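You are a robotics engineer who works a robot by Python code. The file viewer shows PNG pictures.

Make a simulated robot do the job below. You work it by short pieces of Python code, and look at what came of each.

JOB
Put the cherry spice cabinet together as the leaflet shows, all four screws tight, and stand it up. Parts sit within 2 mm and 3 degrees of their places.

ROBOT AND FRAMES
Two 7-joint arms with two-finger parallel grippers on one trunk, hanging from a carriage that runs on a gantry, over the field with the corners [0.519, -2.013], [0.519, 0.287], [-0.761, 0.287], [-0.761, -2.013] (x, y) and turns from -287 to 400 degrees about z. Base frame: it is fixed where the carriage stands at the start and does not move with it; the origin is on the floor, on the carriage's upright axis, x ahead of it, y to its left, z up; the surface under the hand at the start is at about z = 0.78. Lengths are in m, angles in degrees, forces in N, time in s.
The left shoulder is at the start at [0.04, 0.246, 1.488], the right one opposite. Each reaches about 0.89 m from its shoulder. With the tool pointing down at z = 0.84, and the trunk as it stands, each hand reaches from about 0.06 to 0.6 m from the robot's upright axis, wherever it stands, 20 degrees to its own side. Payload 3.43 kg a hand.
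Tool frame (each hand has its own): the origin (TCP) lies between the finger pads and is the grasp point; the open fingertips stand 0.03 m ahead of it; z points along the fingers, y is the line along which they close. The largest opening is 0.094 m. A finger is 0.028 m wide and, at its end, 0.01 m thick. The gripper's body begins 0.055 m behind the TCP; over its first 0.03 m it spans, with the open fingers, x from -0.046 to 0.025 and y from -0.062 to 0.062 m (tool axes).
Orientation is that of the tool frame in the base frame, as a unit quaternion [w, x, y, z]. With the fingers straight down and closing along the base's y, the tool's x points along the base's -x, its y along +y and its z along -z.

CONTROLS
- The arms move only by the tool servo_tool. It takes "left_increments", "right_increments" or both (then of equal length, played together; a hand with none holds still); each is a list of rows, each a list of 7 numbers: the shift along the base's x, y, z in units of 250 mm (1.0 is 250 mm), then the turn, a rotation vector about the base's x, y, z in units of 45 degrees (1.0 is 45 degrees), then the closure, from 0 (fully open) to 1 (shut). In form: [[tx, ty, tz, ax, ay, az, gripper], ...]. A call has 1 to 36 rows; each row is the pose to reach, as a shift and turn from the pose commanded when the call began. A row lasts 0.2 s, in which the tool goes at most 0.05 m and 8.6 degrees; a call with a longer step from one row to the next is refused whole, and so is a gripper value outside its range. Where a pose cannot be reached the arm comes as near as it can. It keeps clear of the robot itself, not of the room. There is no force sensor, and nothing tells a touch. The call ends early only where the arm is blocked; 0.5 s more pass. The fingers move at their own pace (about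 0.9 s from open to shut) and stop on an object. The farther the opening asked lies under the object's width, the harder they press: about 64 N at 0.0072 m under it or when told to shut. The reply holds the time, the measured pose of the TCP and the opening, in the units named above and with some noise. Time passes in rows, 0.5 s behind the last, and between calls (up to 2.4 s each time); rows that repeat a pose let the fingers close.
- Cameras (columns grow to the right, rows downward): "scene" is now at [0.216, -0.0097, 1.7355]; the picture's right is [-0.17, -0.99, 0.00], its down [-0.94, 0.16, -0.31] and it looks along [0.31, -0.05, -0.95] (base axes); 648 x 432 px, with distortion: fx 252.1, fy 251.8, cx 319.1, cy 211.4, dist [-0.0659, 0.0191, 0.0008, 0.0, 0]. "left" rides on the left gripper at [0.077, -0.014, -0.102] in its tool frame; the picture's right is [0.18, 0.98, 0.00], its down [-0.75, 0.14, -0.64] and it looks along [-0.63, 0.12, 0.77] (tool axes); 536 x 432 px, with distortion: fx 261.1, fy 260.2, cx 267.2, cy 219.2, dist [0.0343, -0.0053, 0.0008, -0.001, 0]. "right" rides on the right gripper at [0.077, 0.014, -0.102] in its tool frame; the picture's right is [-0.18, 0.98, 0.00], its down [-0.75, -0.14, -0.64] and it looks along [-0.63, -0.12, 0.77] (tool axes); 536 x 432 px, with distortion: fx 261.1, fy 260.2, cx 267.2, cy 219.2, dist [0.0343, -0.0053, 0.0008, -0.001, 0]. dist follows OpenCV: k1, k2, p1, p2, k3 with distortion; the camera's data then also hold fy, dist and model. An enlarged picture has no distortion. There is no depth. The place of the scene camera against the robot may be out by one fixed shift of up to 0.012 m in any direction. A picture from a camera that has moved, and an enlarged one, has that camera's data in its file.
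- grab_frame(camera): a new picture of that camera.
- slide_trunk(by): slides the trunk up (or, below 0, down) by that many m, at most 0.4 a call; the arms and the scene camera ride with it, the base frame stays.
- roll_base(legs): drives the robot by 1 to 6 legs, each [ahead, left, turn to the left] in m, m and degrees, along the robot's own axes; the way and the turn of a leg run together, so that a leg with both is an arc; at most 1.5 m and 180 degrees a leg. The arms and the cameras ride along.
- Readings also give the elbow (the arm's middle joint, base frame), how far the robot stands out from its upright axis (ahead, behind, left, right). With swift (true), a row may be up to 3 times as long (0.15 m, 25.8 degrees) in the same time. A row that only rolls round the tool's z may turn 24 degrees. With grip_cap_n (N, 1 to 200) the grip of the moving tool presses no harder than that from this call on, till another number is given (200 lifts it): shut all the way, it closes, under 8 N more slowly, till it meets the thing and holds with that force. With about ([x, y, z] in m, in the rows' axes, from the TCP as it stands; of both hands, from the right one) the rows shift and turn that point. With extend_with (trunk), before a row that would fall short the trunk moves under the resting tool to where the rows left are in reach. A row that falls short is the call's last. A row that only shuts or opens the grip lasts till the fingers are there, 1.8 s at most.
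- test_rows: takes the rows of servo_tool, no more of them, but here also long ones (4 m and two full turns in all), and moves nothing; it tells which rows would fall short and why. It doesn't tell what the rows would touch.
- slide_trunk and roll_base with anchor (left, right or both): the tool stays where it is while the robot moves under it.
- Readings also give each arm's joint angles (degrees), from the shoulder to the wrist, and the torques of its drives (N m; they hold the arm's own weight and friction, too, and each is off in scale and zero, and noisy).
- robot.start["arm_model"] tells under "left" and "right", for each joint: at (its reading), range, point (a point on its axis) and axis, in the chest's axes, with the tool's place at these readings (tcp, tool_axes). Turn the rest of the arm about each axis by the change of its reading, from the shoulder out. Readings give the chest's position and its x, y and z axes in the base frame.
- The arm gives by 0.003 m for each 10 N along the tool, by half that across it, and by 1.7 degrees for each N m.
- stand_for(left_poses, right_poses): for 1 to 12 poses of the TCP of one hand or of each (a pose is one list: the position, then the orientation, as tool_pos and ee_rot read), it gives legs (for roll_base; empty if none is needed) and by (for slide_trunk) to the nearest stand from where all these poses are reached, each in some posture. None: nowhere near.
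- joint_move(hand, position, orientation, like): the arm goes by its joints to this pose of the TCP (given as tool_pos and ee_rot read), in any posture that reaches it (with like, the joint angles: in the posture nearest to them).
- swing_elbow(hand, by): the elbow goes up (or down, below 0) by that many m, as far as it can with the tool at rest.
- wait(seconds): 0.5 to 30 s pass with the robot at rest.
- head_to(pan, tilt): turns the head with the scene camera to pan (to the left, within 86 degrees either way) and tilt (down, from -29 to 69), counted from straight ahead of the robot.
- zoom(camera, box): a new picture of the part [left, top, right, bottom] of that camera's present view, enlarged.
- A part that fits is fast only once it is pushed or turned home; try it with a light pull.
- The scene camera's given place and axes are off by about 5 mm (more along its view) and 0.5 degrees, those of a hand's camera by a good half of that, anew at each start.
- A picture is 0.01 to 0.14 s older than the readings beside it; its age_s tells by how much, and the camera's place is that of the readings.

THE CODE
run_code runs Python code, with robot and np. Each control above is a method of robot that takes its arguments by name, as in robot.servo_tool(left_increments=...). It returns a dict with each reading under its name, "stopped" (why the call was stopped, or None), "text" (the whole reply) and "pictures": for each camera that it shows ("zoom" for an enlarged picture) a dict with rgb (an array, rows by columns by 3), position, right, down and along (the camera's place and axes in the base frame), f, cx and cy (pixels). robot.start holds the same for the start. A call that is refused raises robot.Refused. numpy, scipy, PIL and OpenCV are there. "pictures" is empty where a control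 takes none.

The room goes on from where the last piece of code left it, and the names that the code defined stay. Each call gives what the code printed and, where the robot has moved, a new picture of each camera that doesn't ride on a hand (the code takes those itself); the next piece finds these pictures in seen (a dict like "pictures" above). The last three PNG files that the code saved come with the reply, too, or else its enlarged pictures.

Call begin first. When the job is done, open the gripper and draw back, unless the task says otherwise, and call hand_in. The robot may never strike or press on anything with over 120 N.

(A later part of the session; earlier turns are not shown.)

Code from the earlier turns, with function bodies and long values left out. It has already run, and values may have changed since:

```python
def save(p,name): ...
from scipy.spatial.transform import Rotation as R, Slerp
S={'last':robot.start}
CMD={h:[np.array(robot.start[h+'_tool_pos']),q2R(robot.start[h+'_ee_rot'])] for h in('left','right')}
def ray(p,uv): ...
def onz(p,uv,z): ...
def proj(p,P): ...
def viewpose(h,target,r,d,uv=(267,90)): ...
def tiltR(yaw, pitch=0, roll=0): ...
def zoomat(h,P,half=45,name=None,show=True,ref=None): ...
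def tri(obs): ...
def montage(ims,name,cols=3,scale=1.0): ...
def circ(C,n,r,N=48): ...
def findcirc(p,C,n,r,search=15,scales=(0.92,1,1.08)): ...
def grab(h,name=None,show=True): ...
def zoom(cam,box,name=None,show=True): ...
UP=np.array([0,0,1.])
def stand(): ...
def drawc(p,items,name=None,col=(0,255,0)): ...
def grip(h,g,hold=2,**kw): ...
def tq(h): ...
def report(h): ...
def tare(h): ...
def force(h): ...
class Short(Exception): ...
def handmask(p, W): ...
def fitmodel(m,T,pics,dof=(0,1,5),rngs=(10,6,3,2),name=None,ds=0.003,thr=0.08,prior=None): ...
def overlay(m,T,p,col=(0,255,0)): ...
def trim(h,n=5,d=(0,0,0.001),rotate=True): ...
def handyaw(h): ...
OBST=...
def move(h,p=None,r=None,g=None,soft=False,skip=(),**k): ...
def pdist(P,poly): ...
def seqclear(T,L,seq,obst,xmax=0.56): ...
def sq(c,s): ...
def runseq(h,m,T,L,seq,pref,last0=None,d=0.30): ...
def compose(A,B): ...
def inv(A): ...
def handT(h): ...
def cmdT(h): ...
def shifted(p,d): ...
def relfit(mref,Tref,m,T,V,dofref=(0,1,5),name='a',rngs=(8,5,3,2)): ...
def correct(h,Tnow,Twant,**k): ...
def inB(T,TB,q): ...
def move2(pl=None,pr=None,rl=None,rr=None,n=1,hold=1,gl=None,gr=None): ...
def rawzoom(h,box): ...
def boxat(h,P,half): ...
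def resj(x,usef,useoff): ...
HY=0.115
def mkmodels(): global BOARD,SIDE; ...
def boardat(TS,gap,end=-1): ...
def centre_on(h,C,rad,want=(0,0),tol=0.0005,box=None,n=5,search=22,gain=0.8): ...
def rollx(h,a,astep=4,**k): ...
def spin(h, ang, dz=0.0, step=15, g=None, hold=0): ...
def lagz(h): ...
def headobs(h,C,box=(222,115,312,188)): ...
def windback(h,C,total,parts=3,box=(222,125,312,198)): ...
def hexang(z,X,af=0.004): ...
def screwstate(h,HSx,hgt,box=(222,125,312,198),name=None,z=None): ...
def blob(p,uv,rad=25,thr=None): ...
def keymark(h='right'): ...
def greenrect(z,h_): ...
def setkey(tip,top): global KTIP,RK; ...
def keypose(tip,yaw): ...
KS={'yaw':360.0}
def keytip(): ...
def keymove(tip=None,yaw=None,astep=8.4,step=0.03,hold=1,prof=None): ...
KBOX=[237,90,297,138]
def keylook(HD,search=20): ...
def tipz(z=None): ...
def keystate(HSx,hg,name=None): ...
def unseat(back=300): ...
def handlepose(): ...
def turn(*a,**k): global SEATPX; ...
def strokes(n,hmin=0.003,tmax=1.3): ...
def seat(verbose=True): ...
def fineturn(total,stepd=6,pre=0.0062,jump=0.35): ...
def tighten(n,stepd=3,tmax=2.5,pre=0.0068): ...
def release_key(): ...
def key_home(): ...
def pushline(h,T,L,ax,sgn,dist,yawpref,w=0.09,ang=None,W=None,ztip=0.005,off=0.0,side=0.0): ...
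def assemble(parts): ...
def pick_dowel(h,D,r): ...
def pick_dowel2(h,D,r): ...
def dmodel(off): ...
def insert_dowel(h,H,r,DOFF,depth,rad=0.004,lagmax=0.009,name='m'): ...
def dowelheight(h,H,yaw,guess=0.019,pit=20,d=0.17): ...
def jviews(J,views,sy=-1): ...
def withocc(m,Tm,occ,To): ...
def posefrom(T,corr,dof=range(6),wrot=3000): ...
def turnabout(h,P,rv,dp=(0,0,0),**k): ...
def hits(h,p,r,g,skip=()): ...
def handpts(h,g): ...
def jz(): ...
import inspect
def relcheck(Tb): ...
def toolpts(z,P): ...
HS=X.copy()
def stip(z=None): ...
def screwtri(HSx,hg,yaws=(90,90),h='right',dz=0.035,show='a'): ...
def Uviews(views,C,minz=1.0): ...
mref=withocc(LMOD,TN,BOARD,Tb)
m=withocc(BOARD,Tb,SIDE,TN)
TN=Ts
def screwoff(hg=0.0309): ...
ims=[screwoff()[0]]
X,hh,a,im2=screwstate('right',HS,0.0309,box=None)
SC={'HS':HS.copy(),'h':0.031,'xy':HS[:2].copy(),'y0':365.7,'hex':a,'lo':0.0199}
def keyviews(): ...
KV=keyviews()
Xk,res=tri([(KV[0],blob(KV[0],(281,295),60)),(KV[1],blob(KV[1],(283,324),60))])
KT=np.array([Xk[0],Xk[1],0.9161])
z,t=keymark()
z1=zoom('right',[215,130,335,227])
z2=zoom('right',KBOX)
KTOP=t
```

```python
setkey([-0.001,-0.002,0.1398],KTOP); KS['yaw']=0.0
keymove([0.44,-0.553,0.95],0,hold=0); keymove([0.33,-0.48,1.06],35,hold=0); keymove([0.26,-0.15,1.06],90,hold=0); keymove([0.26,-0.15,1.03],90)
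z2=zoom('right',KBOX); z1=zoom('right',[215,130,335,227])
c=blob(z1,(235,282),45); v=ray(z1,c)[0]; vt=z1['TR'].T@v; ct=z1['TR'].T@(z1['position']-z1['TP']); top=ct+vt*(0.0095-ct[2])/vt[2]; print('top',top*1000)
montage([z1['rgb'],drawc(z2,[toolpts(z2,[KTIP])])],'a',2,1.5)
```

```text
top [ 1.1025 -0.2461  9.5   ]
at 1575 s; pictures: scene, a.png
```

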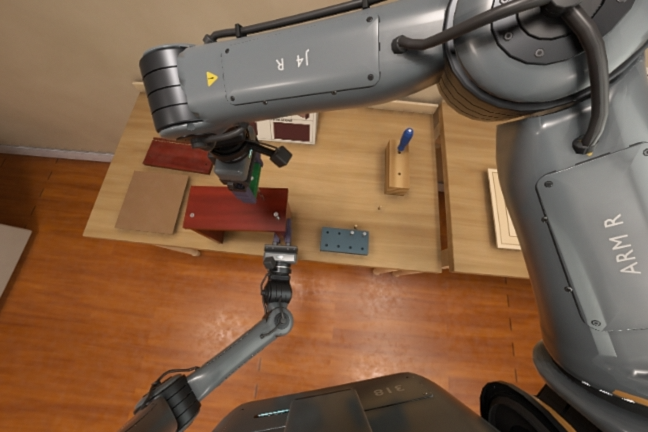

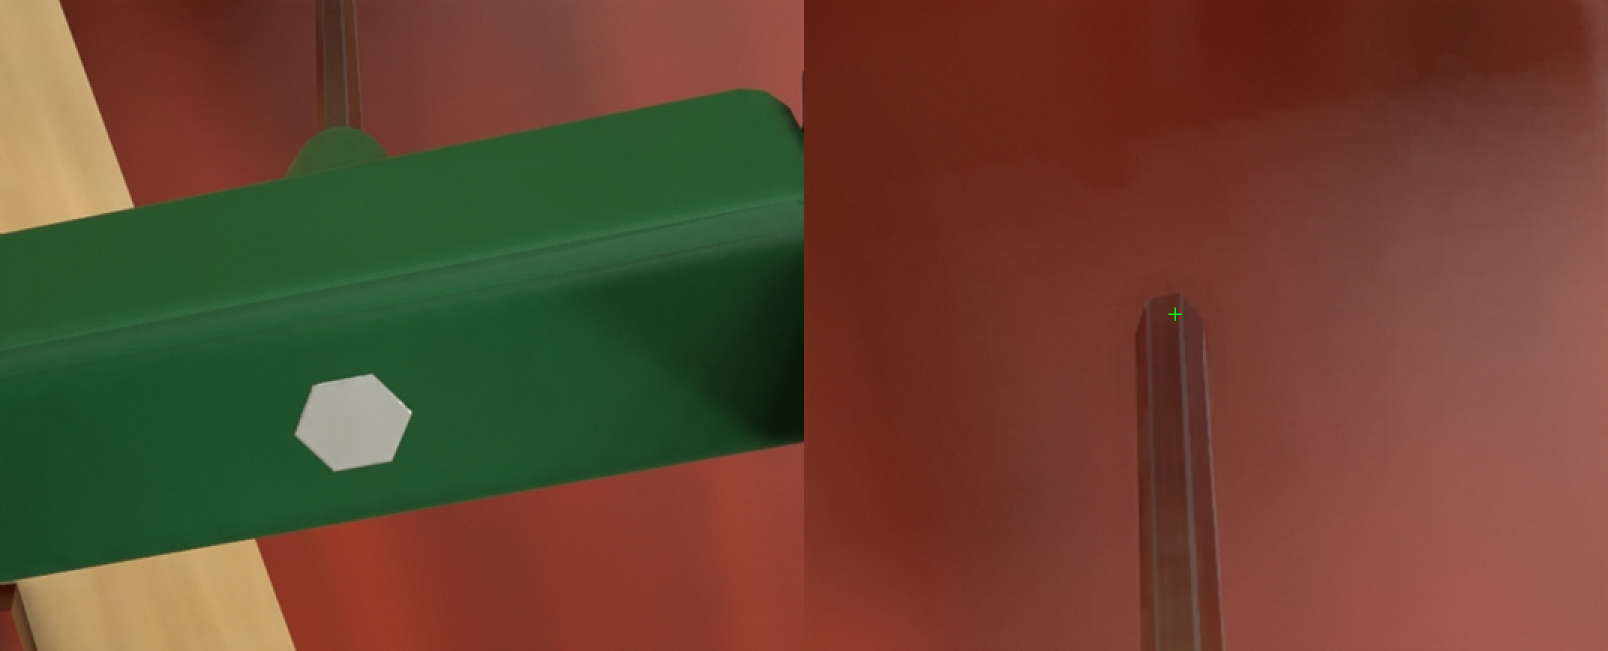

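```python
def tipfrom(z,uv,zt):
    v=ray(z,uv)[0]; vt=z['TR'].T@v; ct=z['TR'].T@(z['position']-z['TP']); return ct+vt*(zt-ct[2])/vt[2]
tip=tipfrom(z2,(243.4,217.0),0.1398); print(tip*1000)
setkey(tip,top)
HS=SC['HS']; HDx=np.array([*SC['xy'],HS[2]+SC['h']])
keymove([0.24,-0.18,1.055],200,hold=0); keymove(HDx+[0,0,0.015],323.5); 
trim('right',rotate=True)
keymove(HDx+[0,0,0.006],323.5)
z,X,e,a,q=keylook(HDx,24); print(e*1000,a,q)
t=np.radians(a+np.arange(6)*60); tk=np.radians(KS['yaw']+30+np.arange(6)*60); tw=z['TP']+z['TR']@KTIP
save(drawc(z,[circ(X,UP,0.00495),X+0.004/np.sqrt(3)*np.c_[np.cos(t),np.sin(t),0*t],tw+0.004/np.sqrt(3)*np.c_[np.cos(tk),np.sin(tk),0*t]]),'a.png')
```

```text
[ -1.6956  -2.5478 139.8   ]
right trim mm [0.26 1.06 0.31] deg [ 0.2  -0.22  0.04]
[ 1.5266  0.4119 -6.8109] 53.56550652849272 0.8333333333333334
at 1586 s; pictures: scene, a.png
```

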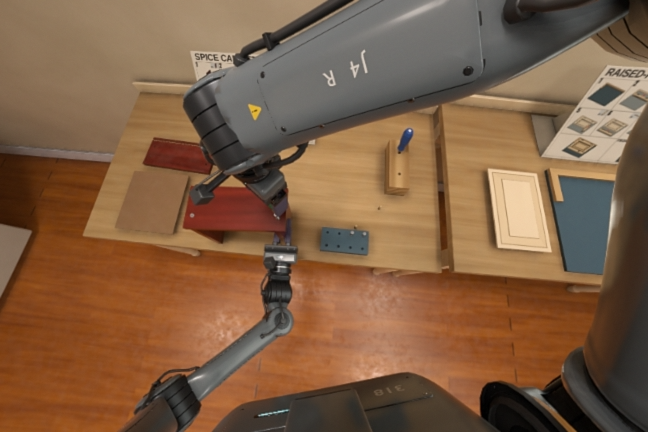

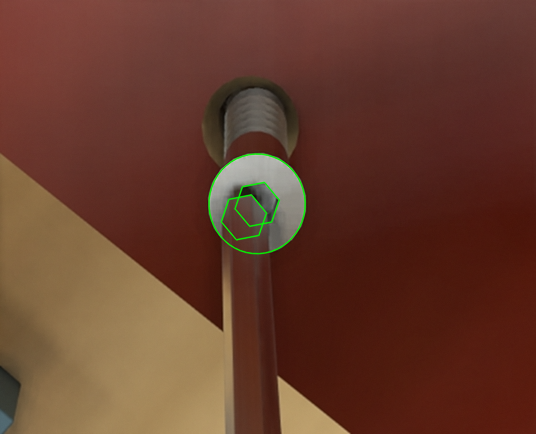

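```python
def predseat(dep=0.004):
    z=zoom('right',KBOX); ax=RK.apply([0,0,1]); return proj(z,z['TP']+z['TR']@(KTIP-ax*dep))[0]
SEATPX=predseat(); print(SEATPX)
SC['xy']=SC['xy']+e[:2]*0.7
tare('right')
z=seat(); print(np.round(force('right'),1))
z,c,hh,X=keystate(HS,SC['h']); print(c,hh)
montage([S['hover']['rgb'],z['rgb']],'a',2,1.5)
```

```text
[243.9302 229.4346]
Traceback (most recent call last):
  File "code187", line 6, in <module>
    z=seat(); print(np.round(force('right'),1))
  File "code115", line 10, in seat
    z,X,e,a,q=keylook(HDx,16); tg.append(keytip()[:2]+e[:2])
              ~~~~~~~^^^^^^^^
  File "code108", line 26, in keylook
    X=onz(z,f['c'],HD[2])[0]; tipw=z['TP']+z['TR']@KTIP; a=hexang(z,X)
            ~^^^^^
TypeError: 'NoneType' object is not subscriptable
at 1587 s; pictures: scene, 1894_zoom.png, 1896_zoom.png
```

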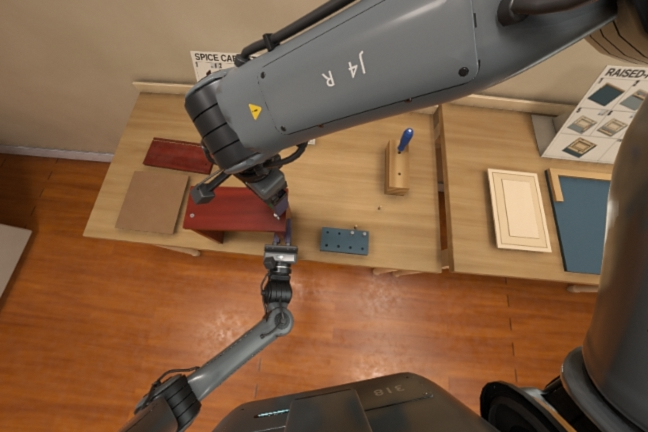

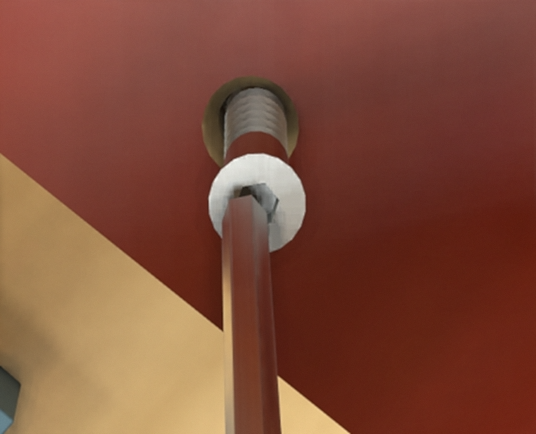

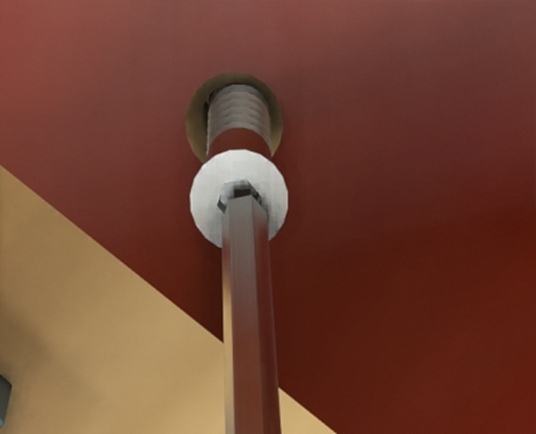

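```python
def keylook(HD,search=20):
    for tr in range(3):
        z=zoom('right',KBOX); C=z['TP']+z['TR']@KTIP; C[2]=HD[2]
        f=findcirc(z,C,UP,0.00495,max(search,20)+6*tr,(0.98,1,1.02))
        if f is not None and f['q']>0.5: break
    else:
        save(z,'a.png'); raise Short('no head')
    X=onz(z,f['c'],HD[2])[0]; tipw=z['TP']+z['TR']@KTIP; a=hexang(z,X)
    return z,X,X-tipw,a,f['q']
for i in range(2):
    z,X,e,a,q=keylook(HDx); print(X,e*1000,q,keytip(),z['TP']+z['TR']@KTIP)
z=seat(); print(np.round(force('right'),1))
z,c,hh,X=keystate(HS,SC['h']); print(c,hh)
montage([S['hover']['rgb'],z['rgb']],'a',2,1.5)
```

```text
[ 0.2248 -0.1881  1.0342] [-0.6971  0.0633 -3.6387] 0.8541666666666666 [ 0.2265 -0.1869  1.0377] [ 0.2255 -0.1882  1.0378]
[ 0.2248 -0.1881  1.0342] [-0.6967  0.0633 -3.6387] 0.8541666666666666 [ 0.2265 -0.1869  1.0377] [ 0.2255 -0.1882  1.0378]
  seat try 0 hover e [0.42 0.29] px [ 0.4 -4.3] depth 4.7
  seat try 1 hover e [-0.57 -0.41] px [ 0.7 -4.3] depth 3.8
  seat try 2 hover e [ 0.1  -0.45] px [ 0.9 -4.2] depth 3.9
  seat try 3 hover e [ 0.06 -0.25] px [ 0.6 -4.3] depth 4.1
Traceback (most recent call last):
  File "code188", line 12, in <module>
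    z=seat(); print(np.round(force('right'),1))
  File "code115", line 19, in seat
    raise Short('not seated')
Short: not seated
at 1605 s; pictures: scene, 1922_zoom.png, 1924_zoom.png, 1927_zoom.png
```

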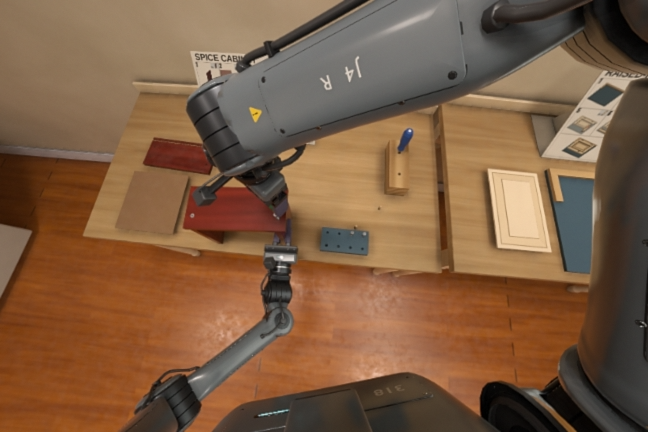

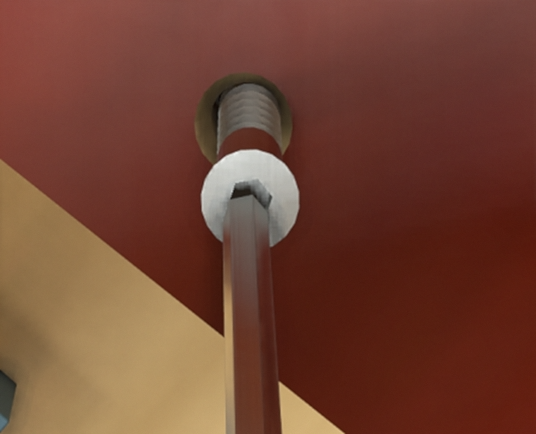

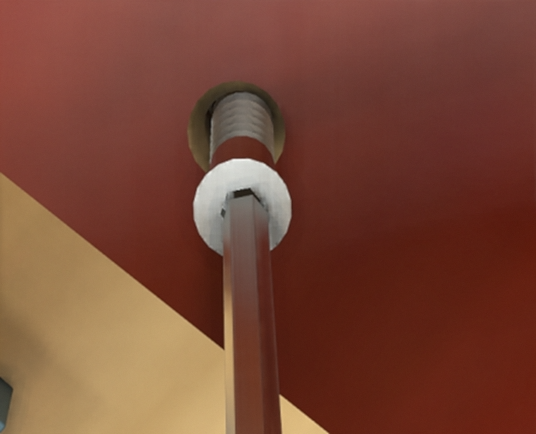

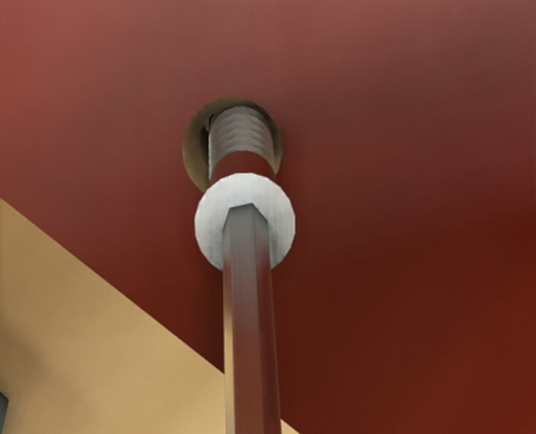

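```python
z,c,hh,X=keystate(HS,SC['h']); SEATPX=c; print(c,hh,np.round(force('right'),1))
z=turn(257.8,tmax=1.0)
strokes(2)
```

```text
[244.5646 225.0991] 0.02661452327096825 [ 0.5 -1.3  4.9  0.3  0.2 -0. ]
  turned: px [0.3 0.1] h pred 28.85 meas 29.16 tip 25.2 lag 0.39 t7 0.25 j7 134.7
   L [ 0.227  -0.1869  0.8849] rot [ 0.1  -0.81 -0.48] 0.0196
  seat try 0 hover e [-0.37  0.13] px [ 0.9 -0.2] depth 4.6
  turned: px [1.1 0.4] h pred 26.48 meas 27.30 tip 22.6 lag 0.23 t7 0.38 j7 134.6
   L [ 0.2268 -0.1871  0.8848] rot [ 0.1  -0.65 -0.64] 0.0196
  seat try 0 hover e [ 0.12 -0.22] px [0.7 0.1] depth 5.4
  turned: px [1.1 0.2] h pred 24.31 meas 24.70 tip 19.6 lag 0.33 t7 0.42 j7 135.0
   L [ 0.2265 -0.1873  0.8847] rot [ 0.1  -0.65 -0.48] 0.0196
at 1658 s; pictures: scene, m.png
```

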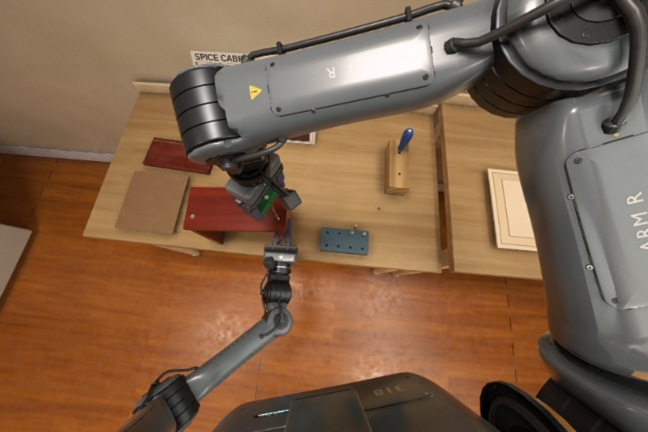

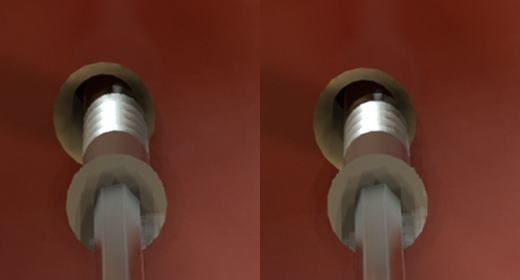

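```python
strokes(4)
```

```text
seat try 0 hover e [ 0.29 -0.35] px [ 0.6 -0.3] depth 3.9
  turned: px [1.1 0.1] h pred 21.96 meas 22.77 tip 17.3 lag 0.13 t7 0.47 j7 134.7
   L [ 0.2264 -0.1873  0.8851] rot [ 0.1  -0.65 -0.48] 0.0196
  seat try 0 hover e [-0.16 -0.24] px [ 0.7 -0.2] depth 4.8
  turned: px [1.  0.4] h pred 19.79 meas 20.37 tip 14.7 lag -0.02 t7 0.62 j7 134.4
   L [ 0.2255 -0.1875  0.8851] rot [ 0.09 -0.48 -0.48] 0.0196
  seat try 0 hover e [0.33 0.48] px [ 0.7 -0.9] depth 4.3
  turned: px [ 1.2 -0.6] h pred 17.52 meas 17.74 tip 12.5 lag -0.18 t7 0.73 j7 135.7
   L [ 0.225  -0.1868  0.885 ] rot [ 0.1  -0.65 -0.48] 0.0196
  seat try 0 hover e [-0.27  0.23] px [ 0.5 -0.5] depth 4.9
  turned: px [ 0.6 -0.3] h pred 15.11 meas 15.10 tip 10.3 lag 0.08 t7 0.73 j7 135.5
   L [ 0.2257 -0.1873  0.8843] rot [ 0.09 -0.48 -0.64] 0.0196
at 1746 s; pictures: scene, m.png
```

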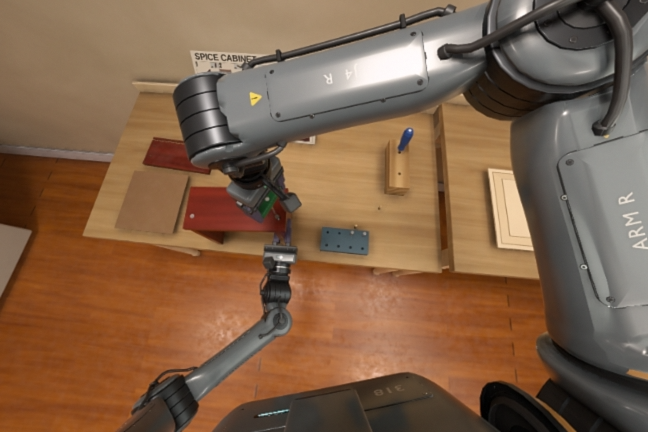

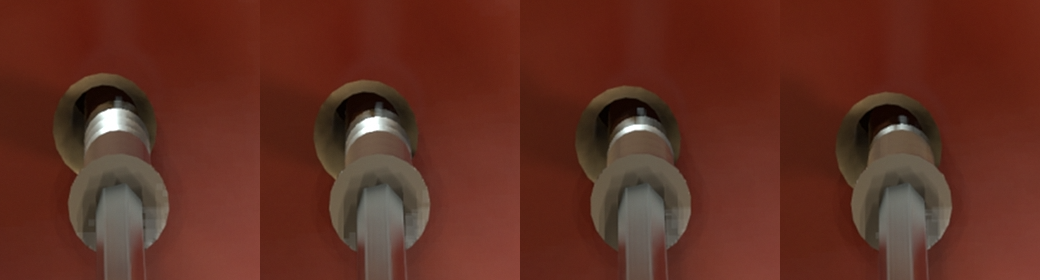

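```python
def headoff(z=None):
    if z is None: z=zoom('right',KBOX)
    HSx=SC['HS']; C=z['TP']+z['TR']@KTIP; C[2]=HSx[2]+SC['h']
    f=findcirc(z,C,UP,0.00495,16,(0.98,1,1.02)); X=onz(z,f['c'],C[2])[0]; C0=X.copy(); C0[2]=HSx[2]
    g=findcirc(z,C0,UP,0.0055,20,(1,)); H0=onz(z,g['c'],HSx[2])[0]
    print('   yaw %.0f off'%KS['yaw'],np.round((X-H0)[:2]*1000,2),'q %.2f %.2f'%(f['q'],g['q']),'t7',tq('right')[6],'lagL %.2f'%lagz('left'))
    return drawc(z,[circ(X,UP,0.00495),circ(H0,UP,0.0055)])[60:300,130:390],(X-H0)[:2]
SC['h']=0.0140
unseat(); seat(); ims=[headoff()[0]]
for a in (90,90,120):
    SC['h']-=0.003*a/360; keymove([*SC['xy'],HS[2]+SC['h']-0.0062],KS['yaw']-a); ims.append(headoff()[0])
montage(ims,'a',4,1.5)
```

```text
seat try 0 hover e [-0.37 -0.46] px [-12.9  -3.8] depth 1.5
  seat try 1 hover e [-0.11 -0.3 ] px [-11.6  -1.6] depth 1.3
  seat try 2 hover e [0.4  0.29] px [-13.9   3.1] depth 1.3
  seat try 3 hover e [ 0.35 -0.28] px [-13.3  -1.3] depth 0.8
Traceback (most recent call last):
  File "code191", line 9, in <module>
    unseat(); seat(); ims=[headoff()[0]]
              ~~~~^^
  File "code115", line 19, in seat
    raise Short('not seated')
Short: not seated
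at 1773 s; pictures: scene, 2044_zoom.png, 2046_zoom.png, 2049_zoom.png
```

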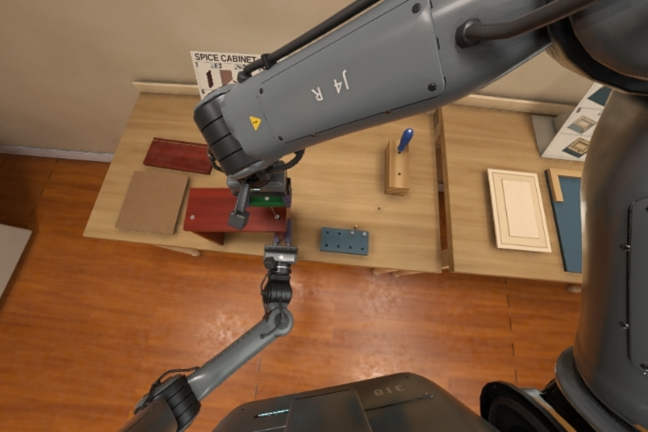

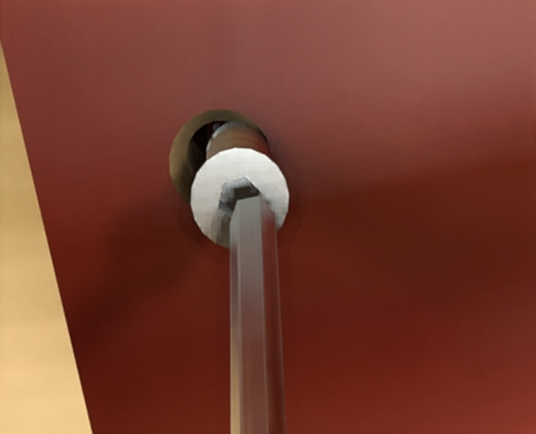

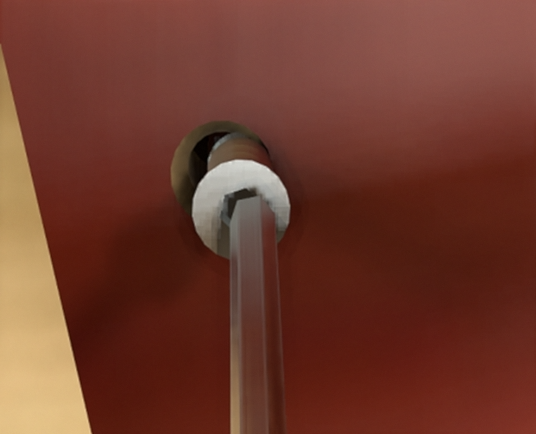

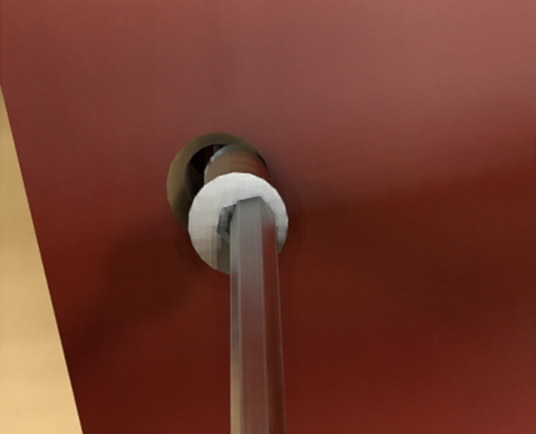

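```python
keymove([*SC['xy'],HS[2]+0.04],hold=0)
keymove([0.26,-0.15,1.04],200,hold=0); keymove([0.30,-0.2,1.03],150)
z2=zoom('right',KBOX); z1=zoom('right',[215,130,335,227]); pA=grab('right')
keymove([0.345,-0.27,0.99],130,hold=1); pB=grab('right')
pl=grab('left'); report('left')
Tb=compose(TN,boardat((np.zeros(3),np.eye(3)),0,end=1))
Ts=fitmodel(mref,TN,[pA,pB],dof=range(6),rngs=(8,6,4,2)); Tt=fitmodel(m,Tb,[pB,pl],dof=range(6),rngs=(8,5,3,2))
ims=[]
for p in (pA,pB,pl):
    q=dict(p); q['rgb']=overlay(mref,Ts,p,(0,255,255)); ims.append(overlay(m,Tt,q))
montage(ims+[z1['rgb'],drawc(z2,[toolpts(z2,[KTIP])])],'a',3)
```

```text
left cmd [ 0.2266 -0.1882  0.8855] read-cmd [ 0.1  1.2 -1.1] rot [ 0.09 -0.48 -0.16] tq [ 6.34 -2.33  2.91  6.61  0.72  0.74  0.43] open 0.0196
  fit pos [ 0.2412 -0.0742  0.9982] eul [179.86  -2.41   5.19] n 275 inl 0.77
  fit pos [ 0.2448 -0.1834  0.8686] eul [-89.27   6.44   5.64] n 191 inl 0.63
at 1784 s; pictures: scene, a.png
```

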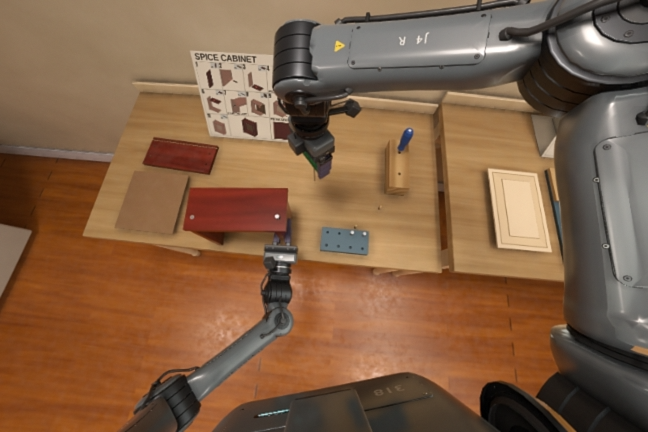

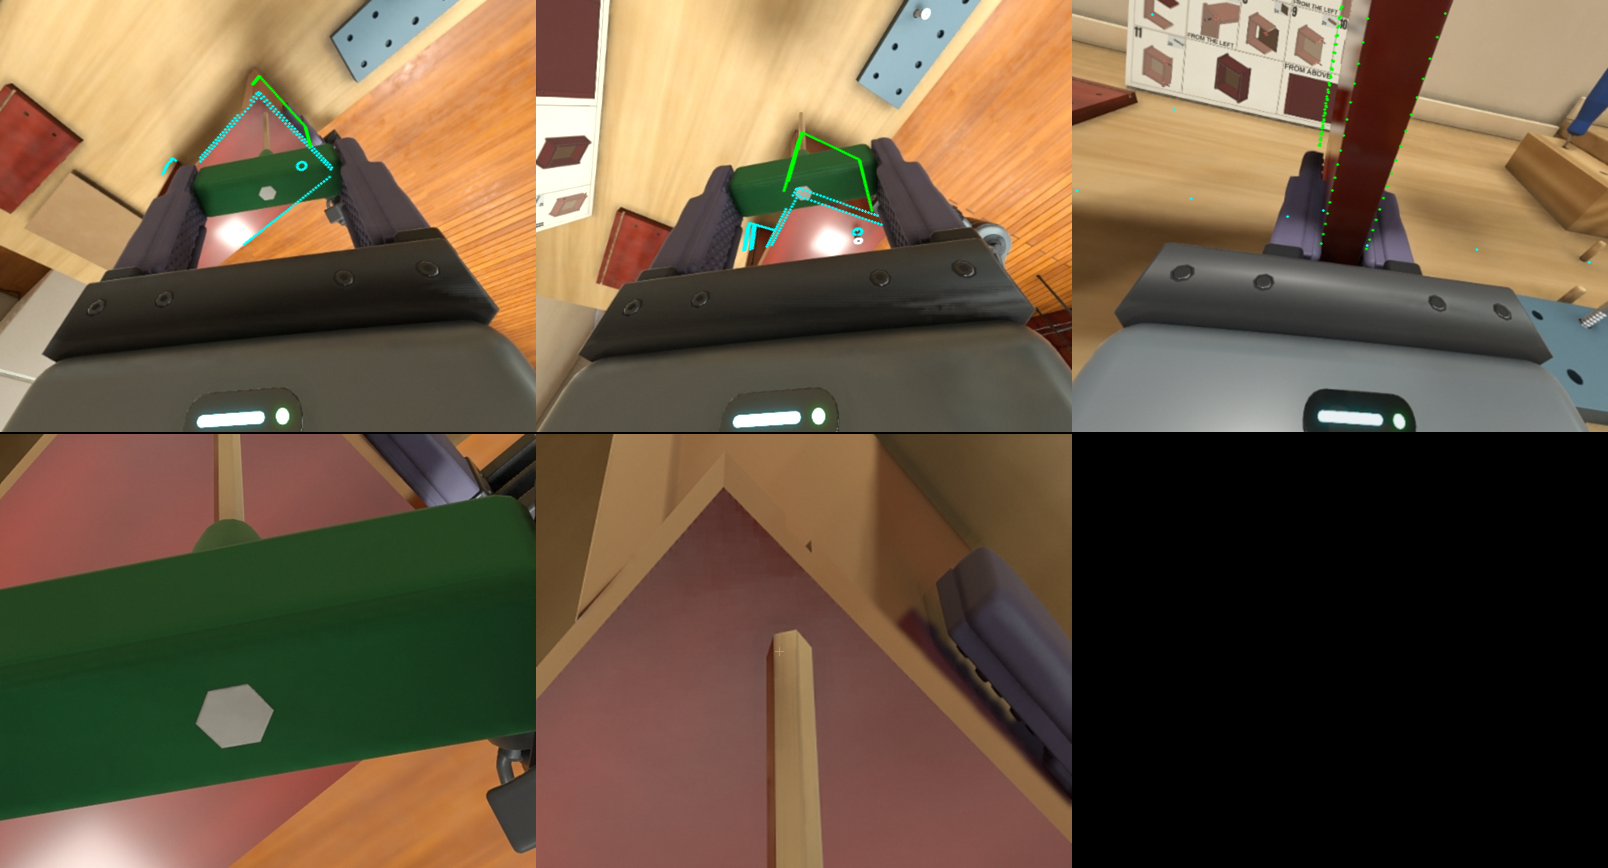

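```python
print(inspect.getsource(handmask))
_handmask0=handmask
EXTRA={'left':[], 'right':[]}
def handmask(p,W):
    mk=_handmask0(p,W); h=p.get('cam')
    for c,hd in EXTRA.get(h,[]):
        o=p['TR'].T@(p['position']-p['TP']); Wt=(W-p['TP'])@p['TR']; d=Wt-o
        with np.errstate(divide='ignore',invalid='ignore'):
            t1=(c-hd-o)/d; t2=(c+hd-o)/d
        tn=np.minimum(t1,t2).max(1); tf=np.maximum(t1,t2).min(1); mk=mk|((tn<tf)&(tn<1)&(tf>0))
    return mk
KEYBOX=[(np.array([0.001,0,0.021]),np.array([0.014,0.042,0.015])),(np.array([0,-0.001,0.085]),np.array([0.007,0.007,0.06]))]
EXTRA['right']=KEYBOX
tip=tipfrom(z2,(253.5,216.5),0.1398); print(tip*1000); setkey(tip,top)
keymove([0.30,-0.2,1.06],110,hold=0); keymove([0.245,-0.02,1.08],90); pA=grab('right')
keymove([0.245,-0.11,1.06],90); pB=grab('right')
T0_=(TN[0]+[-0.004,0,0],R.from_euler('z',2.5,degrees=True).as_matrix()@TN[1])
Ts=fitmodel(mref,T0_,[pA,pB],dof=(0,1,5),rngs=(10,6,4,2),name='a')
```

```text
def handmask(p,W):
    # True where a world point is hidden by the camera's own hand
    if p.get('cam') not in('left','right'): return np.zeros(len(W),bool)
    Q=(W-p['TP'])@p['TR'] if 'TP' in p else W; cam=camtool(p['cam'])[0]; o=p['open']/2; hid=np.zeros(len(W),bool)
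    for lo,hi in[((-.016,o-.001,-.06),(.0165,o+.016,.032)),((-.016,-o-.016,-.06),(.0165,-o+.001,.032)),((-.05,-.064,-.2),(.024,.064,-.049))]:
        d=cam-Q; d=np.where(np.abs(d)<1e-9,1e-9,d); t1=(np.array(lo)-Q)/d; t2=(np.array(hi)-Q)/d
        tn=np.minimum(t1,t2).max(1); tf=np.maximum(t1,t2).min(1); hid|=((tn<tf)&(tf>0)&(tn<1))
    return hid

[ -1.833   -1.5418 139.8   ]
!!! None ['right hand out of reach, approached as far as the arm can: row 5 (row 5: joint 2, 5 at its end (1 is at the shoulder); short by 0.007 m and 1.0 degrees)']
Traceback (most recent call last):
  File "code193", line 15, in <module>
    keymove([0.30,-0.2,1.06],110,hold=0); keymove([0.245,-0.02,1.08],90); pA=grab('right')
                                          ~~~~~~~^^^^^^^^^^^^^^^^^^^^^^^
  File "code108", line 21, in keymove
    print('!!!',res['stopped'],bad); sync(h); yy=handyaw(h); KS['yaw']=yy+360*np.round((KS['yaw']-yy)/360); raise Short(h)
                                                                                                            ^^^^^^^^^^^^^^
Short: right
at 1788 s; pictures: scene
```

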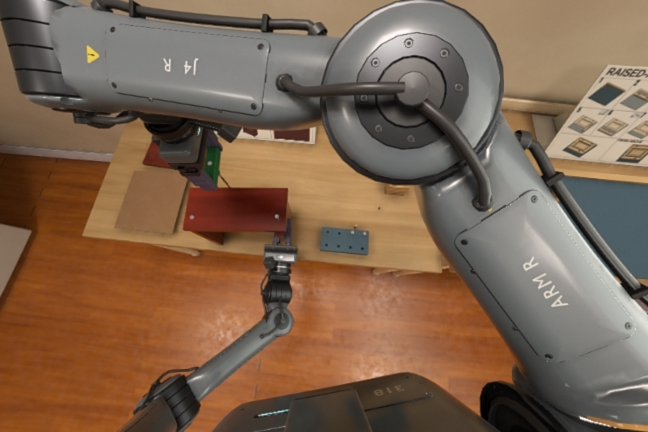

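```python
pA=grab('right'); print(S['last']['right_joint angles'],stand())
keymove([0.245,-0.11,1.05],90); pB=grab('right'); print(S['last']['right_joint angles'],stand())
T0_=(TN[0]+[-0.004,0,0],R.from_euler('z',2.5,degrees=True).as_matrix()@TN[1])
Ts=fitmodel(mref,T0_,[pA,pB],dof=(0,1,5),rngs=(10,6,4,2),name='a')
```

```text
[112.5, -23.2, -108.9, 53.3, -81.2, 33.1, 84.5] [-0.1606 -0.3542 15.3     1.3894]
[111.0, -15.9, -106.9, 69.3, -77.1, 27.7, 100.1] [-0.1606 -0.3542 15.3     1.3902]
  fit pos [ 0.24   -0.0735  0.9947] eul [-179.96    0.19    5.22] n 210 inl 0.98
at 1790 s; pictures: scene, a.png
```

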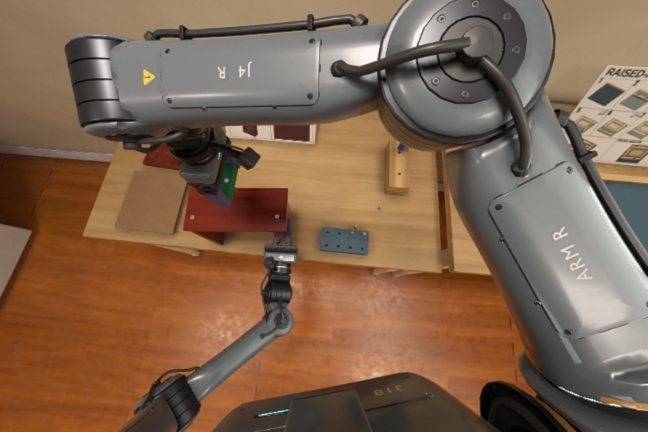

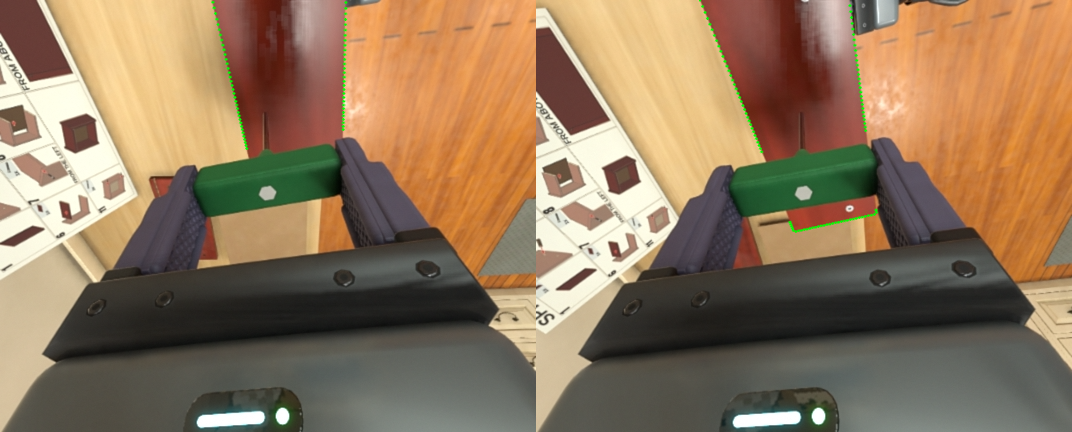

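```python
TN=Ts
Dp=TN[0]+TN[1]@np.array([0.02,HY,0.1]); print(Dp)
keymove([*SC['xy'],HS[2]+0.035],190); 
keymove([*SC['xy'],HS[2]+0.019],190); print(S['last']['right_joint angles'])
ims=[headoff()[0]]
for a in (1.5,1.5):
    turnabout('left',Dp,[0,0,a],hold=1,quiet=True); im,o=headoff(); ims.append(im)
report('left')
montage(ims,'a',3,1.5)
```

```text
[ 0.27   -0.1862  0.8946]
[122.5, -5.8, -119.2, 99.6, -53.9, 25.7, 20.5]
   yaw 190 off [1.54 1.62] q 0.15 0.38 t7 0.09 lagL 0.01
Traceback (most recent call last):
  File "code195", line 7, in <module>
    turnabout('left',Dp,[0,0,a],hold=1,quiet=True); im,o=headoff(); ims.append(im)
                                                         ~~~~~~~^^
  File "code191", line 4, in headoff
    f=findcirc(z,C,UP,0.00495,16,(0.98,1,1.02)); X=onz(z,f['c'],C[2])[0]; C0=X.copy(); C0[2]=HSx[2]
                                                         ~^^^^^
TypeError: 'NoneType' object is not subscriptable
at 1795 s; pictures: scene, 2070_zoom.png, 2072_zoom.png
```

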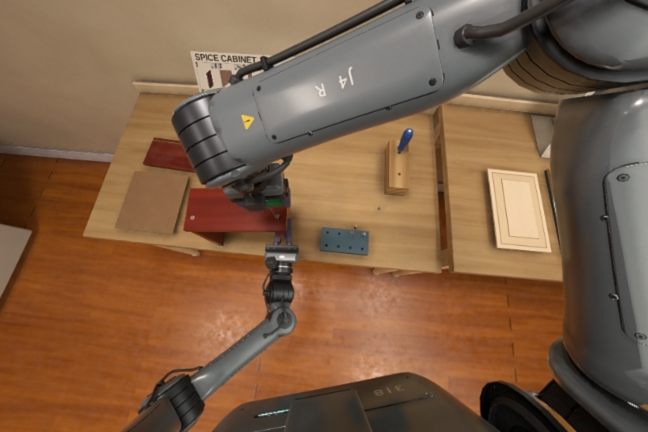

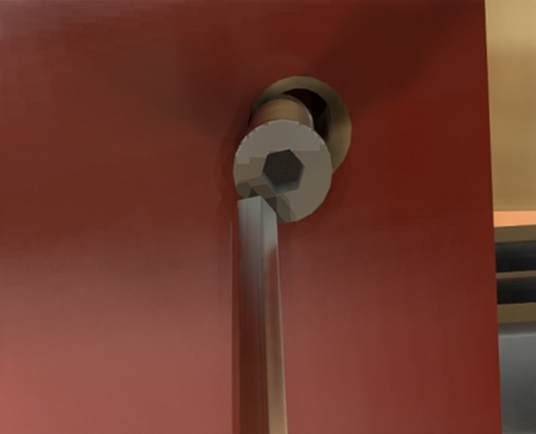

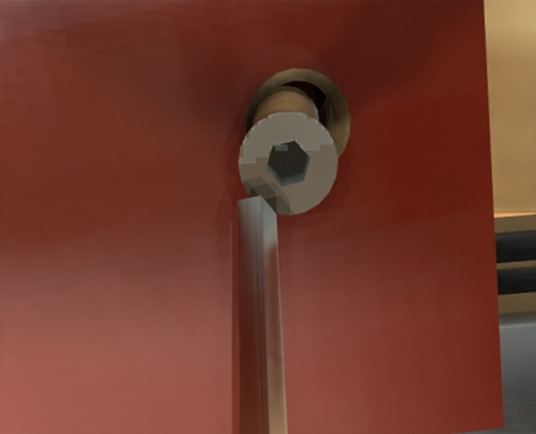

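```python
def headoff(z=None,search=16):
    if z is None: z=zoom('right',KBOX)
    HSx=SC['HS']; C=z['TP']+z['TR']@KTIP; C[2]=HSx[2]+SC['h']
    f=findcirc(z,C,UP,0.00495,search,(0.98,1,1.02)); X=onz(z,f['c'],C[2])[0]; C0=X.copy(); C0[2]=HSx[2]
    g=findcirc(z,C0,UP,0.0055,22,(1,)); H0=onz(z,g['c'],HSx[2])[0]
    print('   yaw %.0f off'%KS['yaw'],np.round((X-H0)[:2]*1000,2),'q %.2f %.2f'%(f['q'],g['q']),'t7',tq('right')[6],'lagL %.2f'%lagz('left'),'head',X[:2])
    return drawc(z,[circ(X,UP,0.00495),circ(H0,UP,0.0055)])[20:300,150:410],(X-H0)[:2],X
trim('right'); keymove([*SC['xy'],HS[2]+0.02],190)
ims=[headoff(search=60)[0]]
for a in (1.3,1.0):
    turnabout('left',Dp,[0,0,a],hold=1,quiet=True); im,o,X=headoff(search=60); ims.append(im)
    if o[1]<0.0003: break
report('left')
montage(ims,'a',3,1.5)
```

```text
right trim mm [-2.31  2.18 -1.79] deg [-0.09 -0.28 -0.01]
   yaw 190 off [-0.15  1.4 ] q 0.62 0.62 t7 0.04 lagL 0.29 head [ 0.2254 -0.1887]
   yaw 190 off [-0.13  0.95] q 0.75 0.65 t7 0.04 lagL -0.20 head [ 0.2256 -0.19  ]
   yaw 190 off [-0.08  0.54] q 0.67 0.67 t7 0.05 lagL -0.56 head [ 0.2258 -0.1912]
left cmd [ 0.2268 -0.1911  0.8855] read-cmd [-0.1 -0.5 -0.7] rot [ 0.12 -0.72 -0.56] tq [ 5.52 -3.32  2.49  7.35  0.8   0.88  0.25] open 0.0196
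at 1803 s; pictures: scene, a.png
```

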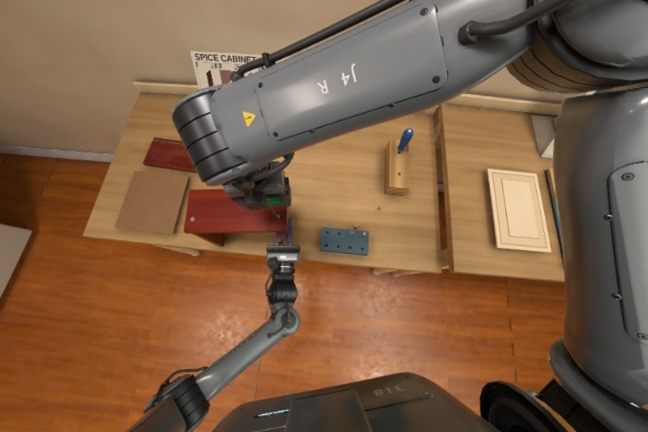

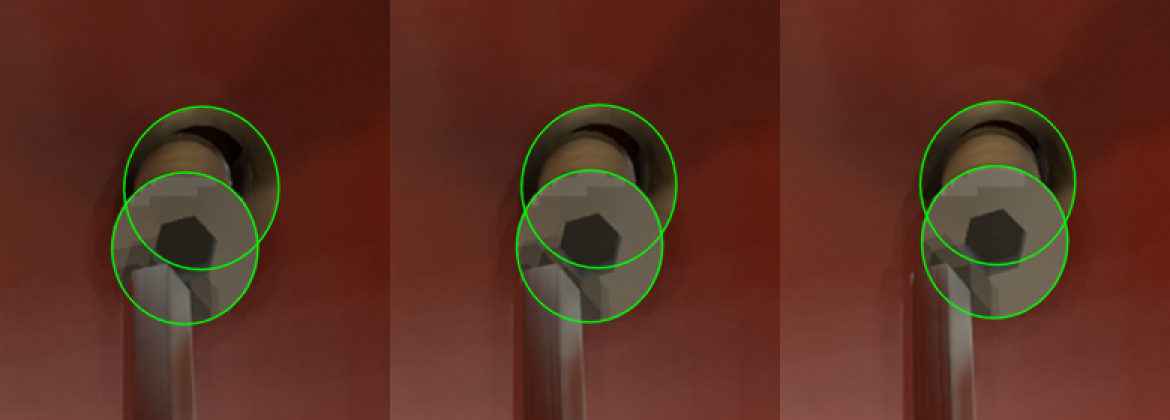

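```python
SC['xy']=X[:2].copy()
z,X,e,a,q=keylook(np.array([*SC['xy'],HS[2]+SC['h']]),50); print(X,a,q)
y0=(a-30)%60+360
if y0>378: y0-=60
print('y0',y0); SC['y0']=y0
SEATOFF=np.array([1.2,8.1])
def retip():
    global SEATPX
    z=zoom('right',KBOX); t=tipfrom(z,SEATPX-SEATOFF,KTIP[2]); d=t-KTIP; setkey(t,top); print('   tip moved',np.round(d[:2]*1000,2))
SEATPX=np.array([253.5,216.5])+SEATOFF
def stroke(ang=300,tmax=1.35,back=None):
    seat(); ims=[headoff()[0]]
    n=3
    for k in range(n):
        SC['h']-=0.003*ang/n/360; keymove([*SC['xy'],SC['HS'][2]+SC['h']-0.0062],KS['yaw']-ang/n)
        if tq('right')[6]>tmax: print('torque high',tq('right')[6]); break
    global SEATPX
    z,c,hh,X=keystate(SC['HS'],SC['h']); print('  px',np.round(c-SEATPX,1),'h %.2f'%(SC['h']*1000),'tip %.1f'%((tipz(z)-SC['HS'][2])*1000),'t7',tq('right')[6],'j7',S['last']['right_joint angles'][6],'openL',S['last']['left_opening'])
    if np.linalg.norm(c-SEATPX)>3.5: S['fail']=z; raise Short('key left the socket')
    SEATPX=c; return ims+[z['rgb'][20:300,150:410]]
keymove([*SC['xy'],HS[2]+SC['h']+0.008],y0)
ims=stroke(); montage(ims,'a',4,1.5)
```

```text
[ 0.2258 -0.1912  1.0172] 45.86339307645948 0.6666666666666666
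y0 375.8633930764595
  seat try 0 hover e [0.14 0.24] px [-0.7  1.4] depth 4.1
   yaw 376 off [-1.49  0.16] q 0.79 0.27 t7 0.03 lagL -0.39 head [ 0.2253 -0.1917]
  px [-0.4  1.3] h 11.50 tip 8.5 t7 0.76 j7 124.4 openL 0.0197
at 1819 s; pictures: scene, a.png
```

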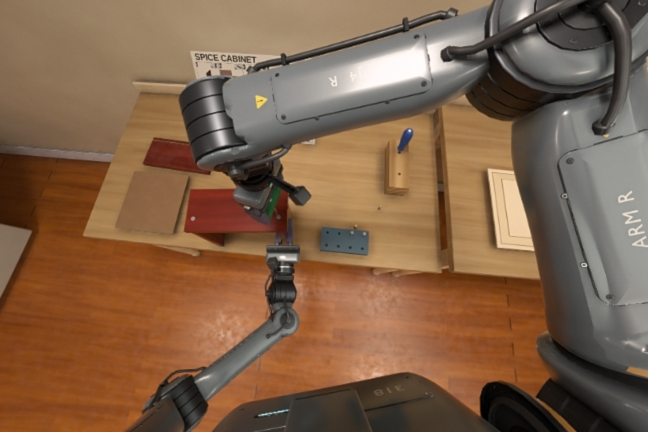

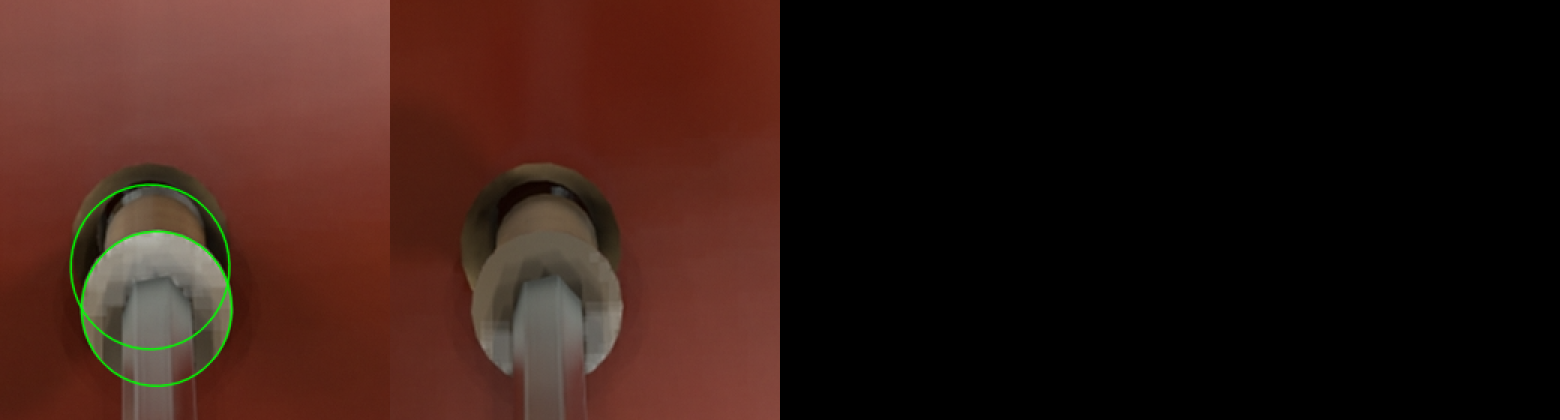

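```python
ims=[]
for i in range(3):
    unseat(); retip(); ims+=stroke()
montage(ims,'a',6,1.0)
```

```text
tip moved [-0.11 -0.06]
  seat try 0 hover e [-0.16  0.14] px [ 0.3 -1. ] depth 3.4
   yaw 376 off [-1.57  0.17] q 0.77 0.23 t7 0.38 lagL -0.79 head [ 0.225  -0.1904]
  px [ 0.7 -1.1] h 9.00 tip 5.2 t7 0.93 j7 123.9 openL 0.0196
   tip moved [0.09 0.09]
  seat try 0 hover e [ 0.53 -0.16] px [ 0.4 -0.7] depth 3.9
   yaw 376 off [-2.36  0.04] q 0.83 0.33 t7 0.49 lagL -0.87 head [ 0.2258 -0.191 ]
  px [ 0.7 -0.5] h 6.50 tip 2.8 t7 1.01 j7 123.3 openL 0.0196
   tip moved [0.04 0.08]
  seat try 0 hover e [0.08 0.03] px [ 0.4 -0.9] depth 2.5
   yaw 376 off [-2.13  0.05] q 0.85 0.29 t7 0.47 lagL -0.71 head [ 0.225  -0.1915]
  px [ 0.7 -0.2] h 4.00 tip -0.2 t7 1.13 j7 122.7 openL 0.0197
at 1883 s; pictures: scene, a.png
```

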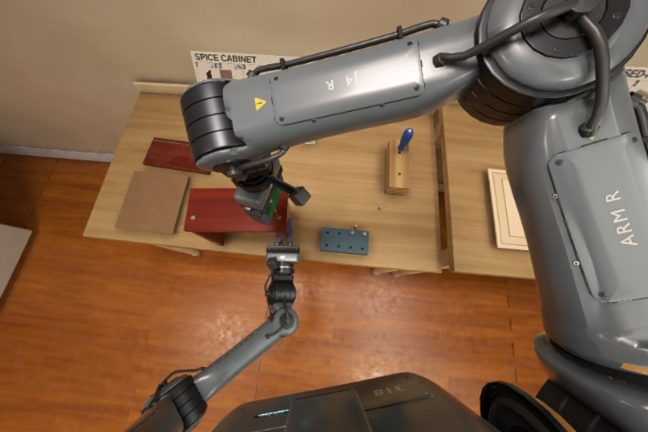

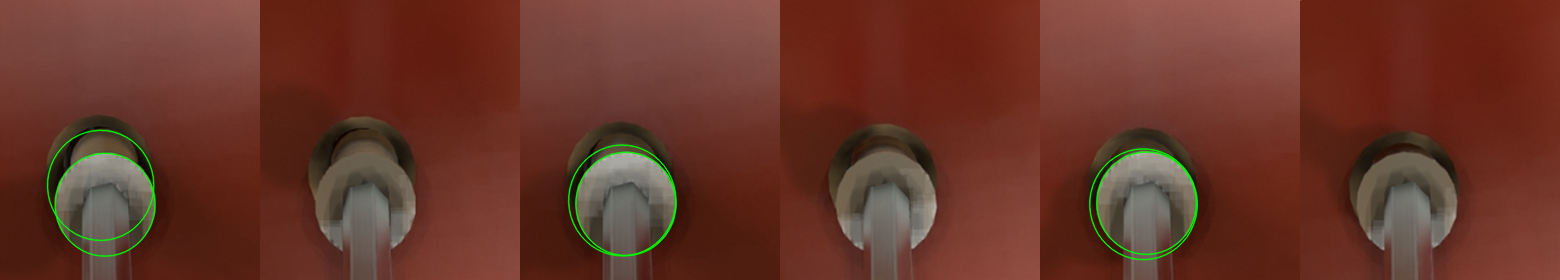

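```python
def headtri(yaws):
    ob=[];ims=[]; HSx=SC['HS']
    for yw in yaws:
        a=np.radians(yw); tip=np.array([*SC['xy'],HSx[2]+SC['h']+0.009])+0.006*np.array([np.cos(a),np.sin(a),0])
        keymove(tip,yw); z=zoom('right',[237,84,297,132]); C=np.array([*SC['xy'],HSx[2]+SC['h']])
        f=findcirc(z,C,UP,0.00495,30,(0.98,1,1.02)); X=onz(z,f['c'],C[2])[0]; C0=X.copy(); C0[2]=HSx[2]
        g=findcirc(z,C0,UP,0.0055,12,(1,)); H0=onz(z,g['c'],HSx[2])[0]
        ob.append((shifted(z,HSx-H0),f['c'])); ims.append(drawc(z,[circ(X,UP,0.00495),circ(H0,UP,0.0055)])[60:330,120:420]); print('  ',yw,np.round((X-H0)*1000,2),f['q'],g['q'],'hex',hexang(z,X))
    X,res=tri(ob); print('head rel hole',np.round((X-HSx)*1000,2),np.round(res*1000,2)); montage(ims,'a',len(ims),1.5); return X-HSx
unseat(back=0); retip()
d=headtri([100,190,280])
```

```text
tip moved [0.   0.07]
   100 [-0.48 -1.19  4.  ] 0.9375 0.3333333333333333 hex 54.92747069595118
   190 [ 0.7  -0.03  4.  ] 0.9375 0.3541666666666667 hex 54.28278913407288
   280 [-0.06  0.64  4.  ] 1.0 0.375 hex 54.47393544987584
head rel hole [-0.26 -0.19  0.5 ] [0.24 0.16 0.22]
at 1892 s; pictures: scene, a.png
```

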